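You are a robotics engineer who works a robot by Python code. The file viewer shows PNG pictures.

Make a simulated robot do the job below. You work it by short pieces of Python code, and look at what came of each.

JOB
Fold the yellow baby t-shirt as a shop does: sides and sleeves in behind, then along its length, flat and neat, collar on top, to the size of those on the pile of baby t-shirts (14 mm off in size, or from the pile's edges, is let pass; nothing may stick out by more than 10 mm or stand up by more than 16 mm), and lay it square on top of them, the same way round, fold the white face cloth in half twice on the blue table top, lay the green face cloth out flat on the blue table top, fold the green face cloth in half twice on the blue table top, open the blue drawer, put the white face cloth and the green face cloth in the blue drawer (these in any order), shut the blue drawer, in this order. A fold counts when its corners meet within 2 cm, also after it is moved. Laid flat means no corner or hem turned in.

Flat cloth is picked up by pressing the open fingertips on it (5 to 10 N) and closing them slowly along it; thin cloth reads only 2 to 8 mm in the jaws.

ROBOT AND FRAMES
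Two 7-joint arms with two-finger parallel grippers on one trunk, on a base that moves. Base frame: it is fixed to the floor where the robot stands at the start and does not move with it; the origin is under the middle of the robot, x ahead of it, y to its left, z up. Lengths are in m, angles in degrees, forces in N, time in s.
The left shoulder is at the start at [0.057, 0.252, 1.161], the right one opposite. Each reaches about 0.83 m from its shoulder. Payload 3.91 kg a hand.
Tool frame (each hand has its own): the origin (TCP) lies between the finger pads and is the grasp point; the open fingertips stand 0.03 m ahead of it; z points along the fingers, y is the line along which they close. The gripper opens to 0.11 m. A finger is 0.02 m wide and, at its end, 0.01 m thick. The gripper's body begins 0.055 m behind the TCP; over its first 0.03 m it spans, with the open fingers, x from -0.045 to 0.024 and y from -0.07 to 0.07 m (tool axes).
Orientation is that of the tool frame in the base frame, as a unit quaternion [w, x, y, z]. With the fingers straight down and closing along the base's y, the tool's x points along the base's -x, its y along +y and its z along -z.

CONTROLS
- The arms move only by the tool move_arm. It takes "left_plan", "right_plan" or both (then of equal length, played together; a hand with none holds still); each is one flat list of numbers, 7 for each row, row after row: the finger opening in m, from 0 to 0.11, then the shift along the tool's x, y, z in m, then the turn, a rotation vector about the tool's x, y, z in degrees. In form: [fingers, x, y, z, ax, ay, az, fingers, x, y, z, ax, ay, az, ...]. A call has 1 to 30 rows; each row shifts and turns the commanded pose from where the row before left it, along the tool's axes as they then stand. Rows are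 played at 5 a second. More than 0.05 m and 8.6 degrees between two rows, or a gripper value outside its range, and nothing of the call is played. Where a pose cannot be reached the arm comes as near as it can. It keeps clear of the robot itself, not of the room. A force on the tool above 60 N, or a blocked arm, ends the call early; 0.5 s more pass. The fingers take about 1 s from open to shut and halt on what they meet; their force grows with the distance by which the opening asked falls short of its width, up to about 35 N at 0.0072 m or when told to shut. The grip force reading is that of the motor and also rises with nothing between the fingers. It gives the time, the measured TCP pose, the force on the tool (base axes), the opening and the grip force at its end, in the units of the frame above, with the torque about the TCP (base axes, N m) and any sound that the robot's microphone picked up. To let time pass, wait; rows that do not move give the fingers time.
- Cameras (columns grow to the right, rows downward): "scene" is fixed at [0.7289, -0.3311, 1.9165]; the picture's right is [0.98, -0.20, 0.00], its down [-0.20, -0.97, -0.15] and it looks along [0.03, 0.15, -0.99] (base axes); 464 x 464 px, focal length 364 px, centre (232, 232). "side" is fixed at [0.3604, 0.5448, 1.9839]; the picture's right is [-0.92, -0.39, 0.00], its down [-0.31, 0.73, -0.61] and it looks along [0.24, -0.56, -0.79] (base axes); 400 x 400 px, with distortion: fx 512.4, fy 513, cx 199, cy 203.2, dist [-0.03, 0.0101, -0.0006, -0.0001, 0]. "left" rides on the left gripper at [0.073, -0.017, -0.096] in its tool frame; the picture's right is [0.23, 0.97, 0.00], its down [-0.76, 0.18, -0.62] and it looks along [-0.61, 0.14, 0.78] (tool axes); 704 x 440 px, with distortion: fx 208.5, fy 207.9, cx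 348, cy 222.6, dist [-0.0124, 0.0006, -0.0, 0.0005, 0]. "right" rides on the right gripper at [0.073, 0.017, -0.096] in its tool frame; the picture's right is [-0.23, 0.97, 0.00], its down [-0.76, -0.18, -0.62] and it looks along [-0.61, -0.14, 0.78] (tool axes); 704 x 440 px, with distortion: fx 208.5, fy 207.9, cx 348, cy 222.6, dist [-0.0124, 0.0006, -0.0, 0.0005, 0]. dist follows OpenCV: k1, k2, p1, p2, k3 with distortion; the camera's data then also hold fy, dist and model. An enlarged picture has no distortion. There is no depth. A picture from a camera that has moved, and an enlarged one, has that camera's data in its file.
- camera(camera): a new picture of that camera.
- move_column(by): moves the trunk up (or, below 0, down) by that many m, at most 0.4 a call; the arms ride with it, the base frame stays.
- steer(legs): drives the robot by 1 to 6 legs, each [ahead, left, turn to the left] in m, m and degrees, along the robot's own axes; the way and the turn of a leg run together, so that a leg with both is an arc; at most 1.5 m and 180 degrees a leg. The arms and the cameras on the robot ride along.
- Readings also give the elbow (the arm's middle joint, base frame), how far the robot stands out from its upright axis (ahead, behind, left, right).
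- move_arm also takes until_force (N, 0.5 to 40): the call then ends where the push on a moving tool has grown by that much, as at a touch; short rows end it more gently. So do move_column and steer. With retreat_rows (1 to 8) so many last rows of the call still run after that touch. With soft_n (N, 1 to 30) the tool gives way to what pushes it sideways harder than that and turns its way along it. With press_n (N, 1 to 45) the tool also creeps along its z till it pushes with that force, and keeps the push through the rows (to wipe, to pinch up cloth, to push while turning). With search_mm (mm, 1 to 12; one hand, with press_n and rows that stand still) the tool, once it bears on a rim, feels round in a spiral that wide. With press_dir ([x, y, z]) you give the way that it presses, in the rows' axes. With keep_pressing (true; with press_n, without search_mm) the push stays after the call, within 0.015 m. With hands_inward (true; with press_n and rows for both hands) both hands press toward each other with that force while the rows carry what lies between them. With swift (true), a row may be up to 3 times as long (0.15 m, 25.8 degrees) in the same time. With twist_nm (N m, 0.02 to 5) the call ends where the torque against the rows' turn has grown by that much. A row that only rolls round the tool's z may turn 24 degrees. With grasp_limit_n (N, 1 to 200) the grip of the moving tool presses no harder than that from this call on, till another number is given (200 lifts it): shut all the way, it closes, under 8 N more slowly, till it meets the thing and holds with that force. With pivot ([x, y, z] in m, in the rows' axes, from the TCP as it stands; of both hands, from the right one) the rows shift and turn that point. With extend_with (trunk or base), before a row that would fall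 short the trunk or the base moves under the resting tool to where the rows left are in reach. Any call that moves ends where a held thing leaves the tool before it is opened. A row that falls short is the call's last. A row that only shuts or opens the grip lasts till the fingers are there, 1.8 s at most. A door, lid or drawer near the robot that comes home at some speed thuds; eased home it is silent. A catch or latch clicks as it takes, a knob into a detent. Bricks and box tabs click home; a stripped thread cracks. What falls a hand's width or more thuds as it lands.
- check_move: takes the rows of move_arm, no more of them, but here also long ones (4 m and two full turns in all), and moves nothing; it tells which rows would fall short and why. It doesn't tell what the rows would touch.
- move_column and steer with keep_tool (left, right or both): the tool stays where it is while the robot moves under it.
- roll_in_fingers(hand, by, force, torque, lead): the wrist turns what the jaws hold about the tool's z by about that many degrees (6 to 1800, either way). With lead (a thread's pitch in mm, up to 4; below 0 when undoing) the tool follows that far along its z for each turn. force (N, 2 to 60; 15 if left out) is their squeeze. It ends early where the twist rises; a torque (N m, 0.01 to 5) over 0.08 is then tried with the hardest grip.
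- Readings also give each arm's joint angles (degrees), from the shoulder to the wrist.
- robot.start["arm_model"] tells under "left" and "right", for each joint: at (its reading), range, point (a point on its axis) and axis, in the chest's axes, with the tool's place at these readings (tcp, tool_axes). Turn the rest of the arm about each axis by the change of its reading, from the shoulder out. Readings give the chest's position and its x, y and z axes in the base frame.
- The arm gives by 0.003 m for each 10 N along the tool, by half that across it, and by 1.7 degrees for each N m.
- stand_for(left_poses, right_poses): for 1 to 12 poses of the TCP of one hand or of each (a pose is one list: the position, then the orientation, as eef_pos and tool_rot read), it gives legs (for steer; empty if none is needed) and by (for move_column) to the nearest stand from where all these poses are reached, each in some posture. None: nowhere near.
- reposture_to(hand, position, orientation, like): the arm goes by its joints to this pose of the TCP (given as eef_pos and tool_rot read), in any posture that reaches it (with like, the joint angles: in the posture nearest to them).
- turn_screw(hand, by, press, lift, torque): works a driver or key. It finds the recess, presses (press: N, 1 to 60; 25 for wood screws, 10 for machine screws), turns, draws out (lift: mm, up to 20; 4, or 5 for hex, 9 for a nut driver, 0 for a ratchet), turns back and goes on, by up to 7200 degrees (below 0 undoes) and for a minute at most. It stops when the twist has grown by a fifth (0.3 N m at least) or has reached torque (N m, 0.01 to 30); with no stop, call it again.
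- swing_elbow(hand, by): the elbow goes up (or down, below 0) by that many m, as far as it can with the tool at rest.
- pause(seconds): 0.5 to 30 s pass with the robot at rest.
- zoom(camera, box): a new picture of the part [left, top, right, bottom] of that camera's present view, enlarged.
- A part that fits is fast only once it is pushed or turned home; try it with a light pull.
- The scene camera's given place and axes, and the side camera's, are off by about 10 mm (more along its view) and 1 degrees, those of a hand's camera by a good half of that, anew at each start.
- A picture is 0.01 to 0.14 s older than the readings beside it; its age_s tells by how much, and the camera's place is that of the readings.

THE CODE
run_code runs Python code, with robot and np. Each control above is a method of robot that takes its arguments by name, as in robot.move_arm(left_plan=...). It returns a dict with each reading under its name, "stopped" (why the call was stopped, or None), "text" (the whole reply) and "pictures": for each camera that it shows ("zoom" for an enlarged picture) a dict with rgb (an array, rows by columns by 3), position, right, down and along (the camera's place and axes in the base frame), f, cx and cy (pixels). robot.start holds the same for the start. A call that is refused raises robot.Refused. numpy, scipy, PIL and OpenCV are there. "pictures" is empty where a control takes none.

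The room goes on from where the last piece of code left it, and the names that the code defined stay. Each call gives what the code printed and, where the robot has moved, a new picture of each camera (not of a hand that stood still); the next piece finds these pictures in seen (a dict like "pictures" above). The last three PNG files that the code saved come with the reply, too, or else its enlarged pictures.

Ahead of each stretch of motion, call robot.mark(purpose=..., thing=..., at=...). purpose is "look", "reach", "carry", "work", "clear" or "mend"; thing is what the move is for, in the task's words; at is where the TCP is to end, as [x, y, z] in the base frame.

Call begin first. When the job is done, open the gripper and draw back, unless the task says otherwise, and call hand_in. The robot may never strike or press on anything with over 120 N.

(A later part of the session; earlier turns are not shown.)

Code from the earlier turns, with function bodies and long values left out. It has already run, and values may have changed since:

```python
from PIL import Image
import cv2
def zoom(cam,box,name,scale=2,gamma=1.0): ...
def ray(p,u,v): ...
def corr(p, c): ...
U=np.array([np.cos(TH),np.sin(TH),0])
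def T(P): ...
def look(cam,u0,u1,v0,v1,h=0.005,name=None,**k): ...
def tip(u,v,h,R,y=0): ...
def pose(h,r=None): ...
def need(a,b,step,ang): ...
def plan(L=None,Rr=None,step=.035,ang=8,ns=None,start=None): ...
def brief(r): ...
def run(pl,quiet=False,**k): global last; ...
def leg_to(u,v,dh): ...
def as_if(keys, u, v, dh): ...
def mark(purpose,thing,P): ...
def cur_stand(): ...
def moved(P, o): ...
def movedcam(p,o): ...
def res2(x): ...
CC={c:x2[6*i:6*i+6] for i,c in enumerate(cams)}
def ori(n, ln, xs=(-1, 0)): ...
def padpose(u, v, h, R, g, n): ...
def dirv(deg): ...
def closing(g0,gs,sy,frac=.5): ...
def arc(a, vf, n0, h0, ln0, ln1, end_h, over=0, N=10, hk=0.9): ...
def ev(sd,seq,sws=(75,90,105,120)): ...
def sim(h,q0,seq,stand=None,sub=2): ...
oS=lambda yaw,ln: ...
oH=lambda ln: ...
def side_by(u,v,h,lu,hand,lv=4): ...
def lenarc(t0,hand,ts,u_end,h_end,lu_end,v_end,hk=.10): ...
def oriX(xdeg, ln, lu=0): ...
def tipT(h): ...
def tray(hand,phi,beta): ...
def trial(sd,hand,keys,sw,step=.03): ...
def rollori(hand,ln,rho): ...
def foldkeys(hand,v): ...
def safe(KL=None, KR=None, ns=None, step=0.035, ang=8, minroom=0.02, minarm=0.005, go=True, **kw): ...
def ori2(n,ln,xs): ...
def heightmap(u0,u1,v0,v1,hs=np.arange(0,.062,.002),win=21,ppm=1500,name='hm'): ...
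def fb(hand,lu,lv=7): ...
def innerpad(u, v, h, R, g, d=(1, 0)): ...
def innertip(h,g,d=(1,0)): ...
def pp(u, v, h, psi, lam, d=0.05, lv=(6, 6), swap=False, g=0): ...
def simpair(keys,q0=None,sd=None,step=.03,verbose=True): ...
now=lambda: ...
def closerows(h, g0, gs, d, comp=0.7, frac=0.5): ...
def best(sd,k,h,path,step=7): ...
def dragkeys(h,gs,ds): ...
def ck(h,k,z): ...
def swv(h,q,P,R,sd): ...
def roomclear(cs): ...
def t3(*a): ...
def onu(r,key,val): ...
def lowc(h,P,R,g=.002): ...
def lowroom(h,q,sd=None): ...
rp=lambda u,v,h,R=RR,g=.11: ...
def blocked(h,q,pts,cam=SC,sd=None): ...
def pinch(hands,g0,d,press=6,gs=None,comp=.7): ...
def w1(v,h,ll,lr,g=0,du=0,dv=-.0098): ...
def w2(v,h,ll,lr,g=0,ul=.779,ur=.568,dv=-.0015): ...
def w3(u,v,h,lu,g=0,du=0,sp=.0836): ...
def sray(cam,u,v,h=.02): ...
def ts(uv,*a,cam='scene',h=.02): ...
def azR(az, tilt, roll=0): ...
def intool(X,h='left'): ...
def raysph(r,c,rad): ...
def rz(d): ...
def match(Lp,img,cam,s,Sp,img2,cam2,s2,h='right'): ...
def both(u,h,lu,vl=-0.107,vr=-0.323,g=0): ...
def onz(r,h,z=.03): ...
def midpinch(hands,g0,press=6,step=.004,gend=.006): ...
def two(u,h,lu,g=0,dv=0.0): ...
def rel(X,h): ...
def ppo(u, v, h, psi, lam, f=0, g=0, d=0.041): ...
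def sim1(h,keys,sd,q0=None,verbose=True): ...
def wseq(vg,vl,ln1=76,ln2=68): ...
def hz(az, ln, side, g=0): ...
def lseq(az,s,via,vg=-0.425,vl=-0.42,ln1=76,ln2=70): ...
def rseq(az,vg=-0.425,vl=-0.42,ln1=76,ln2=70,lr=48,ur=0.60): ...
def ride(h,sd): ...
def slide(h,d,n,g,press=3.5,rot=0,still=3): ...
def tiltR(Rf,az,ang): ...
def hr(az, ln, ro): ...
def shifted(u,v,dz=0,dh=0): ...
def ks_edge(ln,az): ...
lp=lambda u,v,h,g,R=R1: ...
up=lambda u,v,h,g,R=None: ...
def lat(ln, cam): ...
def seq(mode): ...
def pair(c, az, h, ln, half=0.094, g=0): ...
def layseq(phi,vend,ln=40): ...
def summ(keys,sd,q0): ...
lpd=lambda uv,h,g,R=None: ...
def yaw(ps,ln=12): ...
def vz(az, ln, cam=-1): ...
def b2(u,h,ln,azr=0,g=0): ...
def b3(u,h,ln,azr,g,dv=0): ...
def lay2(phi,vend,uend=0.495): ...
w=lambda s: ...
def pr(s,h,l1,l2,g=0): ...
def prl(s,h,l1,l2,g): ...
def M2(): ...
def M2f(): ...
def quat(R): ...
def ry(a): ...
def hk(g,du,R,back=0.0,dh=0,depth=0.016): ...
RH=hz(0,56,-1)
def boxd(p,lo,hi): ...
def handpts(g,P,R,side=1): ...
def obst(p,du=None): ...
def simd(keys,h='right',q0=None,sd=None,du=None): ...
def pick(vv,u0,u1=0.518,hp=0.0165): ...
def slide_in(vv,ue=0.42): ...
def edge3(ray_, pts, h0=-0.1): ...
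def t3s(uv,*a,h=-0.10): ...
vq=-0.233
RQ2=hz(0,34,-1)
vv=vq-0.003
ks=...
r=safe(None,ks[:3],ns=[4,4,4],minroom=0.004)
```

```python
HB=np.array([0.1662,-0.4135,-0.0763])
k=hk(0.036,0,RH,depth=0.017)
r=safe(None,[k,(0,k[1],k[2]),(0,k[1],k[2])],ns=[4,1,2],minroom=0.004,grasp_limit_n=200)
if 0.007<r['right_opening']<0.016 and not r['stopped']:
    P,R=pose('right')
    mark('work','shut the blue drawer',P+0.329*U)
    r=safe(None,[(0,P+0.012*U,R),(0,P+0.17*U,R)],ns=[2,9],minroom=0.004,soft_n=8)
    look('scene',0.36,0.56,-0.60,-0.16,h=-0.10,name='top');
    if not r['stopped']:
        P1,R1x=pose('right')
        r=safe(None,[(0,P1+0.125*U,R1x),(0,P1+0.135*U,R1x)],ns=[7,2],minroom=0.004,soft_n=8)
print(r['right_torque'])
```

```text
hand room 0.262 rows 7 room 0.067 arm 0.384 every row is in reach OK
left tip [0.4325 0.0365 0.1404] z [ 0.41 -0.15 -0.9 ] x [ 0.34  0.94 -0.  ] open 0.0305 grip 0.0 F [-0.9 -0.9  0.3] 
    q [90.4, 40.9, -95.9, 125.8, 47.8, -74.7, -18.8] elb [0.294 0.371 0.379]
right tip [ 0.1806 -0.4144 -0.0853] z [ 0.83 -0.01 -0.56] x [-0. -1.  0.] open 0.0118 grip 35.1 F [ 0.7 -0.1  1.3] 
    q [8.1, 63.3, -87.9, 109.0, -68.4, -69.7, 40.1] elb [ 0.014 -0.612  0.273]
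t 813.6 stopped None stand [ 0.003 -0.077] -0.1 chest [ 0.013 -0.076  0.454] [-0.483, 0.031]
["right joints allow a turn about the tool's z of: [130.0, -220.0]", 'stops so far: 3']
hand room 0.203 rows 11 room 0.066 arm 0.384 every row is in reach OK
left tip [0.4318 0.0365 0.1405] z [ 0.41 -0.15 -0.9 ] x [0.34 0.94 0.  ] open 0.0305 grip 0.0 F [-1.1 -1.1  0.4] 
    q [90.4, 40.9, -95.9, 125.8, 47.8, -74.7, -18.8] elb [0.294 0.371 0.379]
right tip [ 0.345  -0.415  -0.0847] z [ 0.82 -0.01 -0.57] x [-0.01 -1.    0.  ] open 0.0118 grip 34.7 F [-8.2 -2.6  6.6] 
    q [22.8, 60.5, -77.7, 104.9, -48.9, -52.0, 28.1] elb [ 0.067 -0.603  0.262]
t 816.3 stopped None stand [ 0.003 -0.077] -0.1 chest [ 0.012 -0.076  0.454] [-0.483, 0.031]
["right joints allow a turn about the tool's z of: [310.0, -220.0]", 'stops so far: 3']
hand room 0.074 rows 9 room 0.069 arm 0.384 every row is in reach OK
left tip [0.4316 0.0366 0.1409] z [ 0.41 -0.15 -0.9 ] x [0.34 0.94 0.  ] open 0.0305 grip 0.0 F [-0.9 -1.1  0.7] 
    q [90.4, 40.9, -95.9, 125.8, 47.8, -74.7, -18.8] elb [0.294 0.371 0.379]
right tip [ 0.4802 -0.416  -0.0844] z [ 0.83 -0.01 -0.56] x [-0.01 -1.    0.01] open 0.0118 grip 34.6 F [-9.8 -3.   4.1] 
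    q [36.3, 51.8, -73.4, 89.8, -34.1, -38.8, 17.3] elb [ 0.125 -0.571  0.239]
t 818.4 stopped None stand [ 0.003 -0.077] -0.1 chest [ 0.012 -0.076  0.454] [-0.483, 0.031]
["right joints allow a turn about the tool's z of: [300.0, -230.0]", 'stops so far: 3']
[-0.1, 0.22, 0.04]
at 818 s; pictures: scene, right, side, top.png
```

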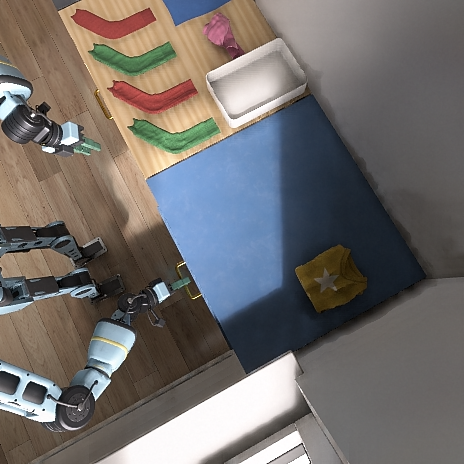

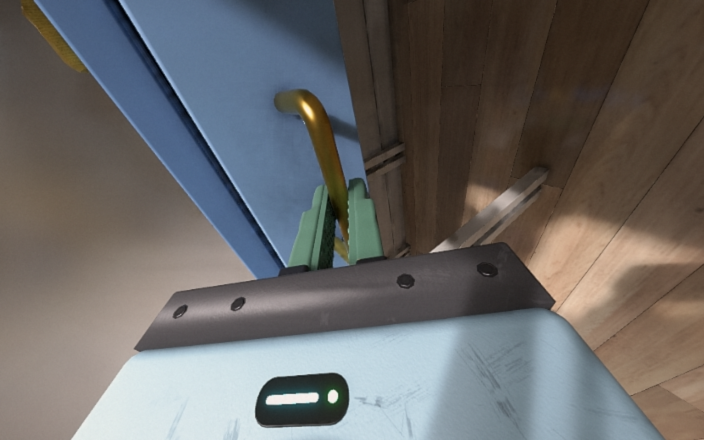

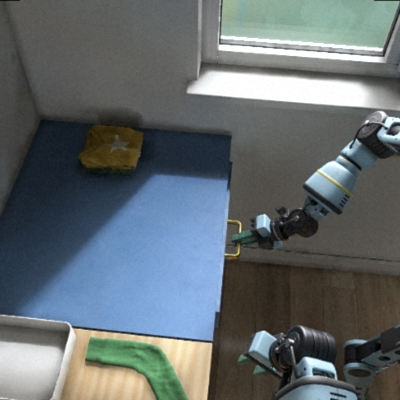

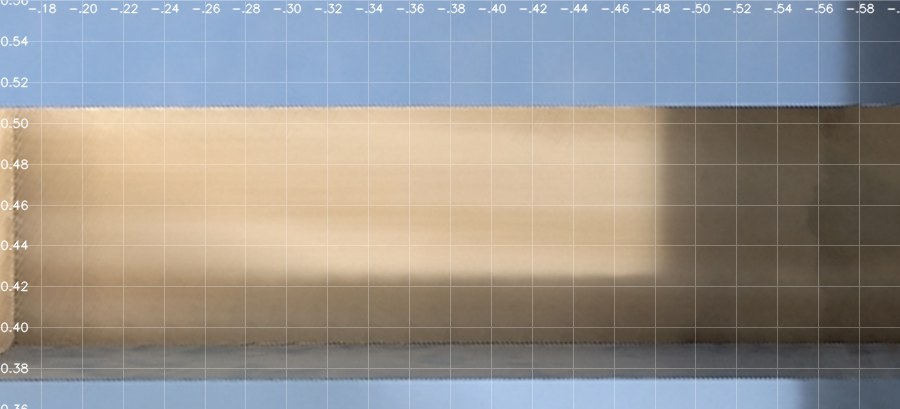

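```python
P,R=pose('right')
r=safe(None,[(0,P+0.042*U,R)],ns=[8],minroom=0.004,soft_n=8,until_force=14)
print(r['text'][-400:])
look('scene',0.44,0.58,-0.49,-0.33,h=-0.075,name='top2');
zoom('side',[205,205,255,265],'s3',1.5,0.7);
```

```text
hand room 0.033 rows 8 room 0.050 arm 0.384 every row is in reach OK
left tip [0.4326 0.0372 0.1409] z [ 0.41 -0.15 -0.9 ] x [0.34 0.94 0.  ] open 0.0305 grip 0.1 F [-0.9 -1.1 -0.1] 
    q [90.4, 40.9, -95.9, 125.8, 47.8, -74.6, -18.8] elb [0.294 0.372 0.379]
right tip [ 0.5074 -0.4162 -0.0846] z [ 0.82 -0.01 -0.57] x [-0.01 -1.    0.01] open 0.0118 grip 35.1 F [-2.4 -1.9  3.5] 
    q [38.9, 49.6, -72.8, 85.7, -30.9, -36.1, 14.6] elb [ 0.139 -0.562  0.236]
t 820.5 stopped stopped in row 8 (right hand): the force on the tool changed by as much as was asked; the commanded pose now lies on the row's line, as far along as the tool got stand [ 0.004 -0.077] -0.1 chest [ 0.013 -0.076  0.454] [-0.483, 0.032]
["right joints allow a turn about the tool's z of: [280.0, -230.0]", 'heard: thud', 'stops so far: 3', "stopped in row 8 (right hand): the force on the tool changed by as much as was asked; the commanded pose now lies on the row's line, as far along as the tool got"]
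x, y, heading: [0.0255, -0.0723, 16.7]
stands out: [0.51, 0.28, 0.51, 0.56]
chest position: [0.0346, -0.0692, 1.2348]
chest axes: [[0.926, 0.2815, -0.2514], [-0.2909, 0.9568, -0.0001], [0.2405, 0.0732, 0.9679]]
heard: thud
stops so far: 3
stopped in row 8 (right hand): the force on the tool changed by as much as was asked; the commanded pose now lies on the row's line, as far along as the tool got
at 821 s; pictures: scene, right, side, top2.png, s3.png
```

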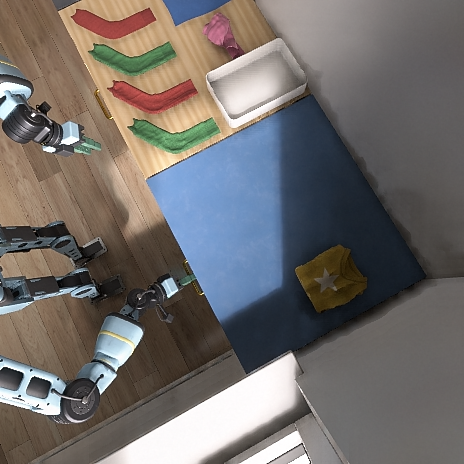

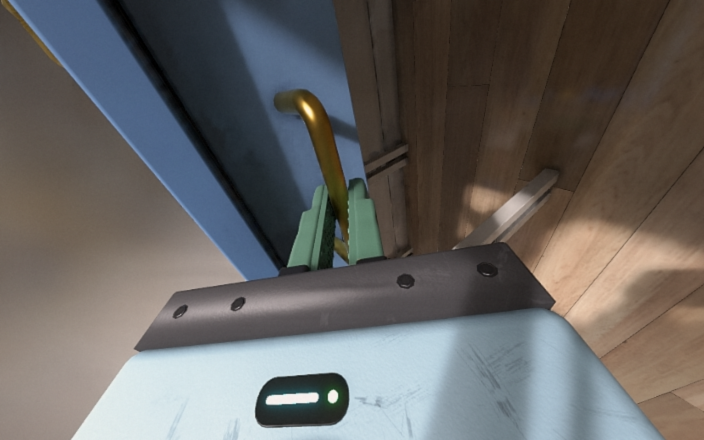

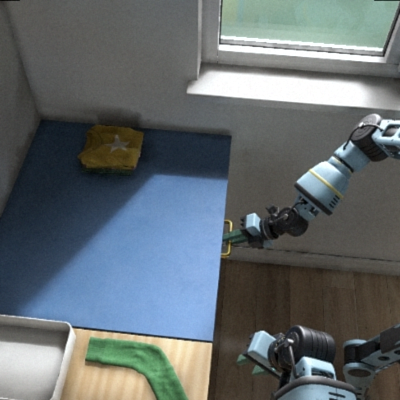

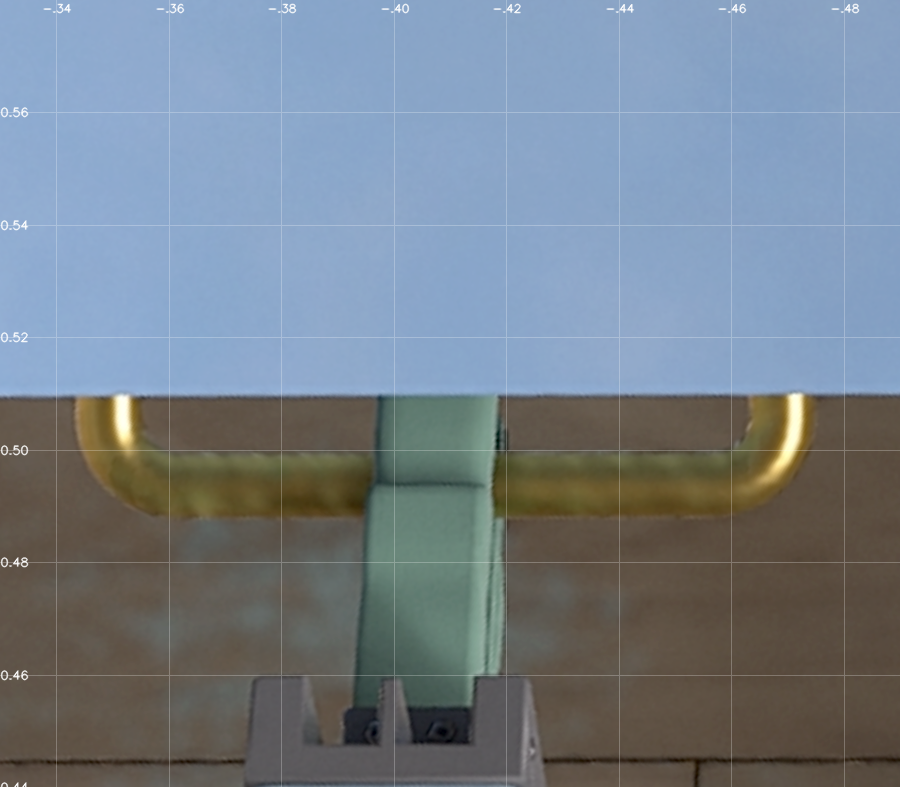

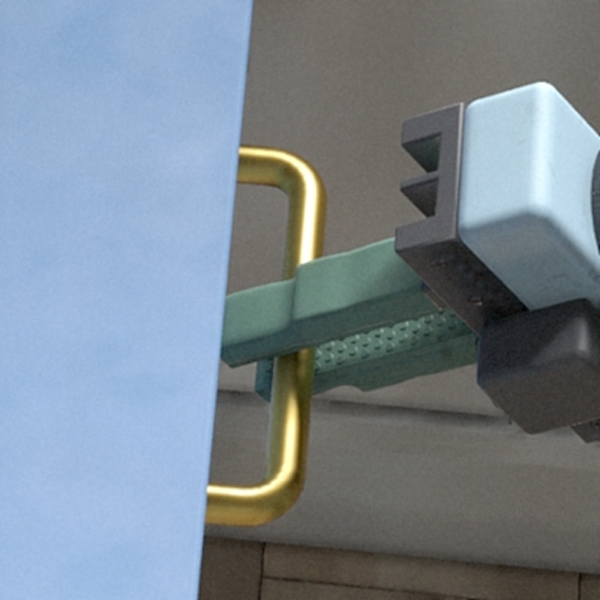

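```python
P,R=pose('right')
ks=[(0.04,P,R),(0.045,P-0.05*R[:,2],R),(0.07,*tip(0.385,-0.40,0.04,hz(0,50,-1)))]
mark('clear','blue drawer handle',ks[-1][1])
r=safe(None,ks,ns=[2,3,5],minroom=0.004)
look('scene',0.44,0.58,-0.49,-0.33,h=-0.075,name='top2');
look('scene',0.74,1.01,-0.755,-0.485,h=0.04,name='top');
zoom('side',[70,115,155,190],'s1',1.8,0.55);
```

```text
hand room 0.047 rows 10 room 0.064 arm 0.384 every row is in reach OK
left tip [0.4322 0.0367 0.1406] z [ 0.41 -0.15 -0.9 ] x [0.34 0.94 0.  ] open 0.0305 grip 0.2 F [-0.8 -1.1  0.3] 
    q [90.4, 40.9, -95.9, 125.8, 47.8, -74.7, -18.8] elb [0.294 0.371 0.379]
right tip [ 0.3865 -0.4     0.039 ] z [ 0.77  0.   -0.64] x [-0. -1. -0.] open 0.07 grip 0.0 F [ 0.5 -0.   0.3] 
    q [33.6, 71.9, -72.4, 128.3, -17.5, -55.4, 4.7] elb [ 0.084 -0.635  0.328]
t 824.4 stopped None stand [ 0.003 -0.077] -0.1 chest [ 0.013 -0.076  0.454] [-0.483, 0.031]
["right joints allow a turn about the tool's z of: [280.0, -190.0]", 'stops so far: 3']
at 824 s; pictures: scene, right, side, top2.png, top.png, s1.png
```

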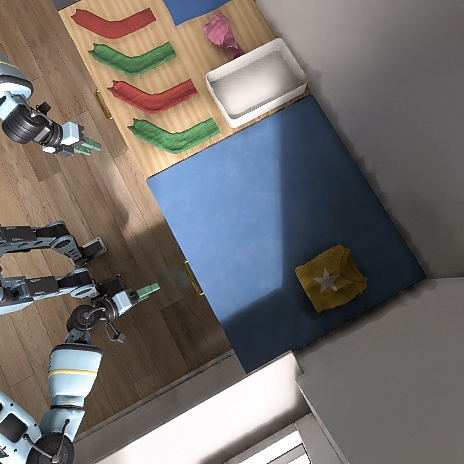

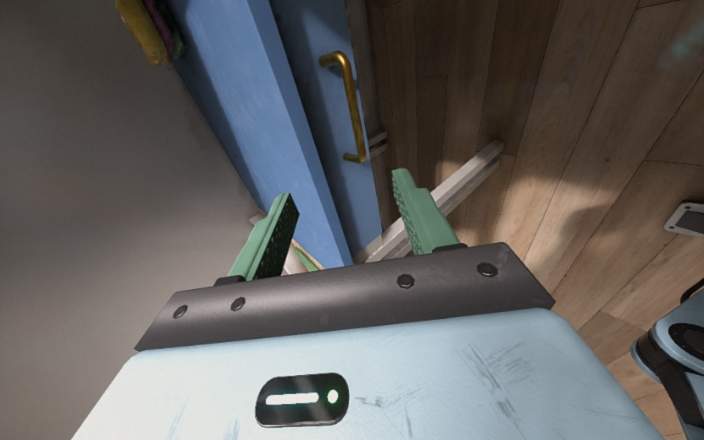

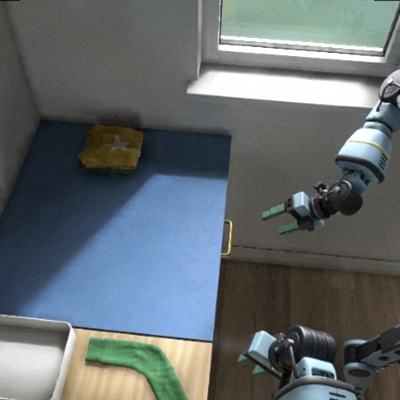

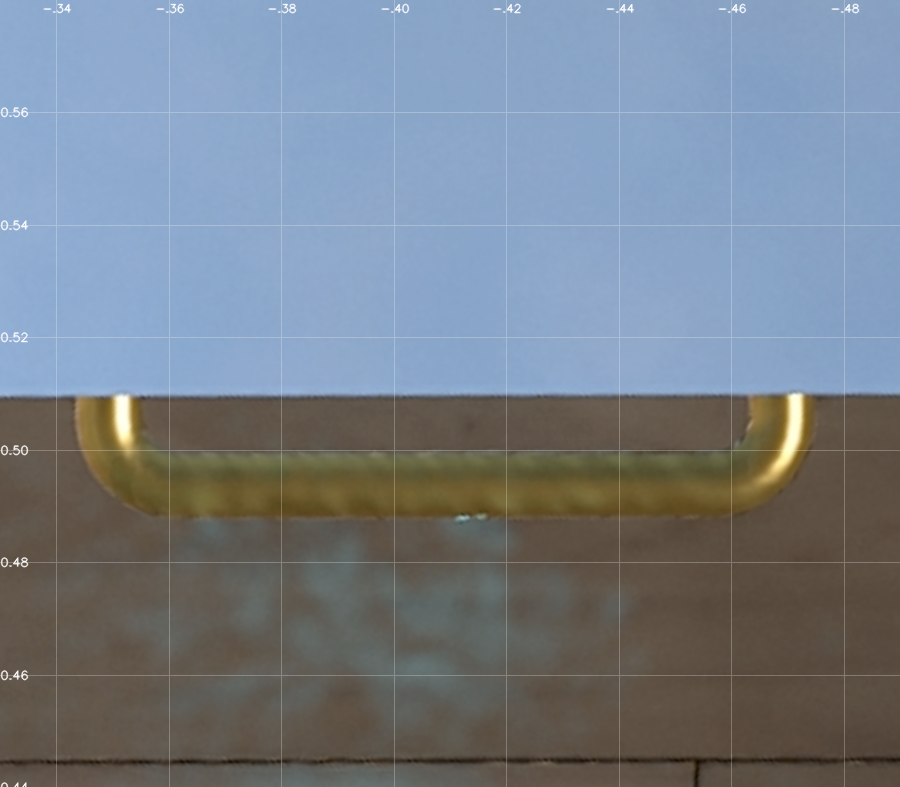

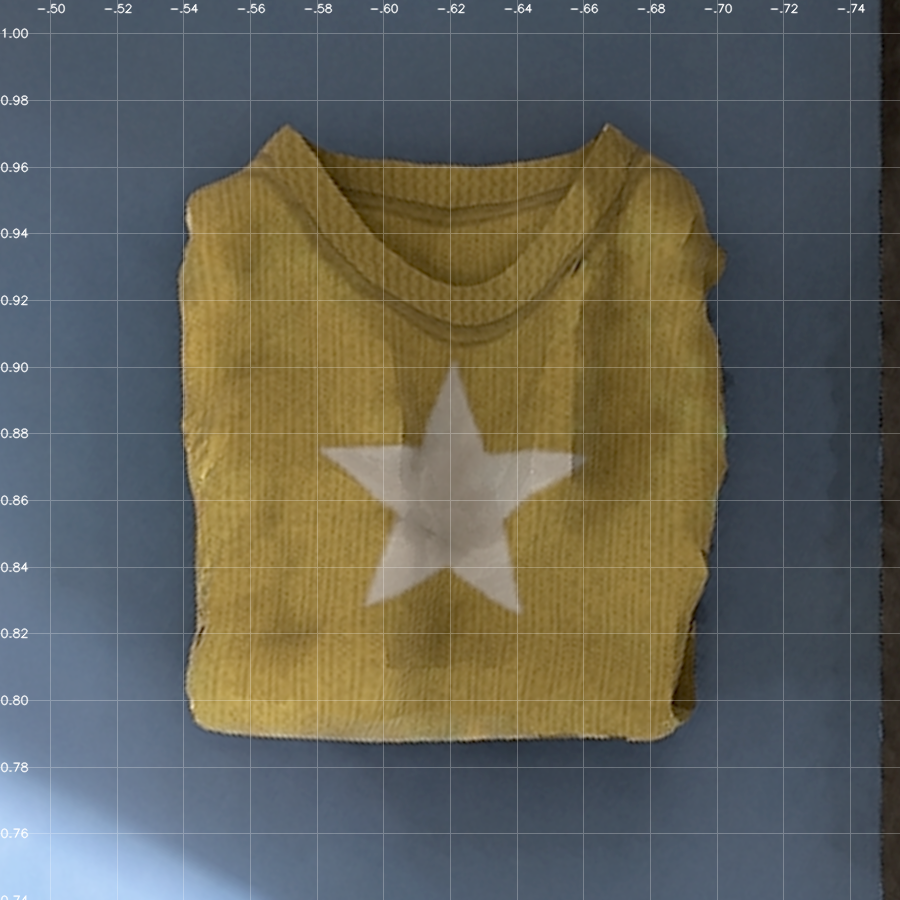

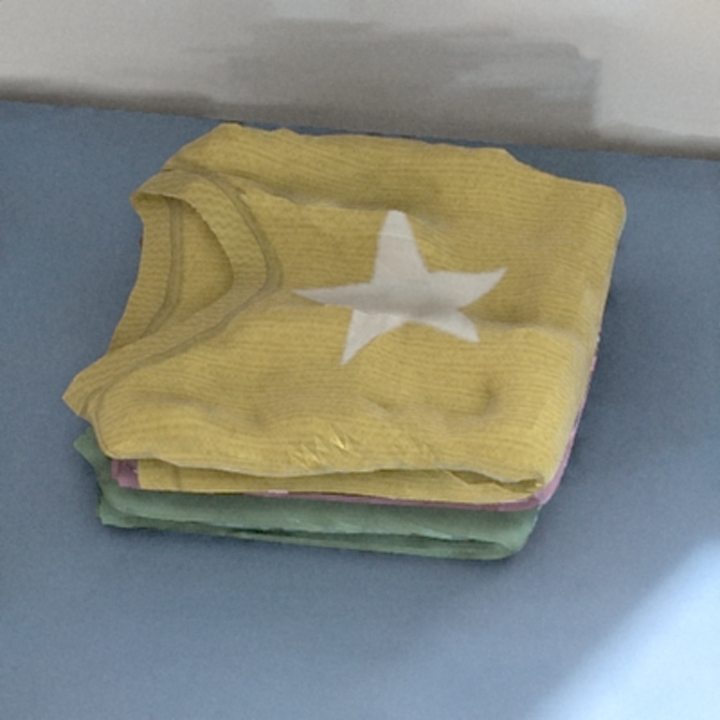

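```python
a=robot.start['pictures']['scene']['rgb'];b=robot.camera(camera='scene')['pictures']['scene']['rgb']
Image.fromarray(cv2.resize(np.hstack([a,b]),None,fx=1.6,fy=1.6,interpolation=cv2.INTER_CUBIC)).save('cmp.png')
```

```text
at 824 s; pictures: cmp.png
```

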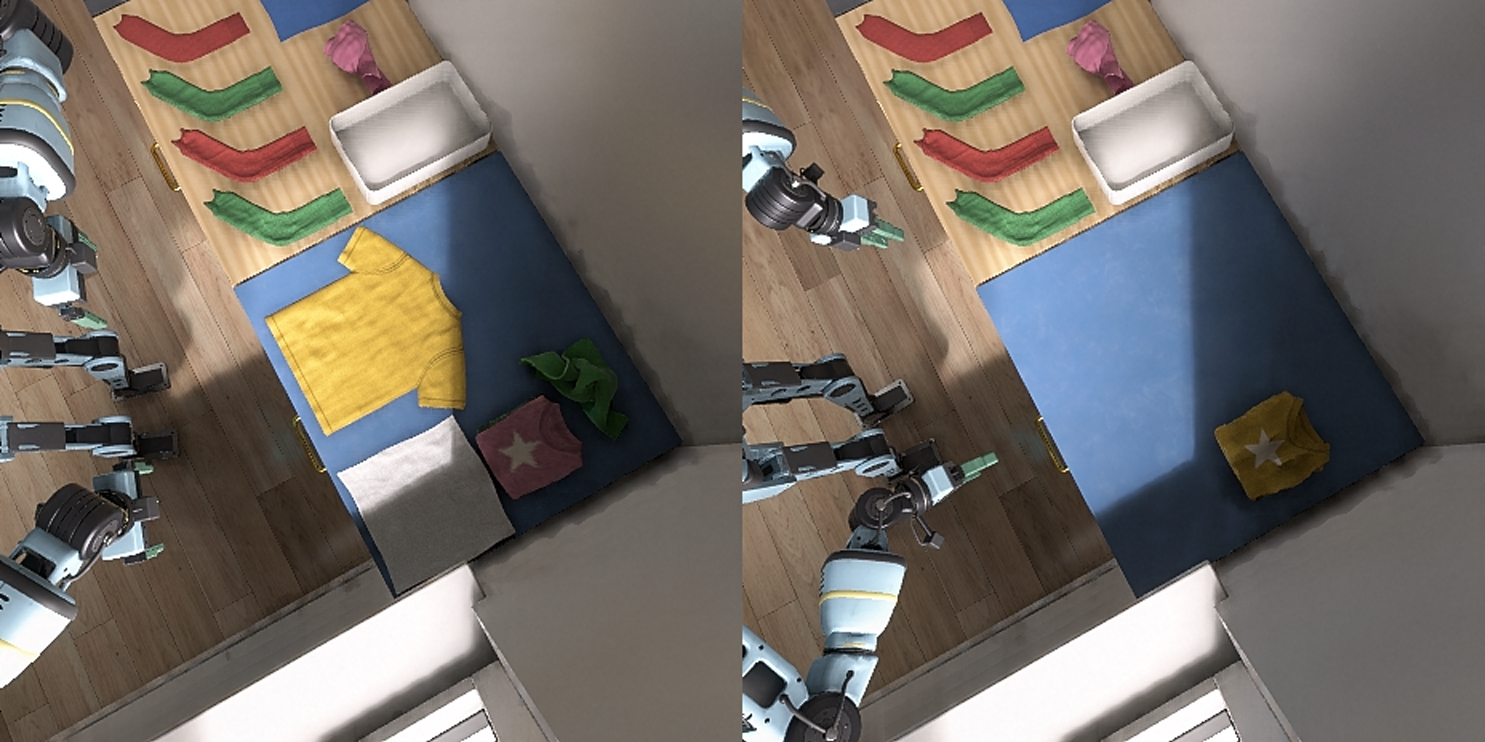

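Request:
hand_in()

```text
Handed in.
```

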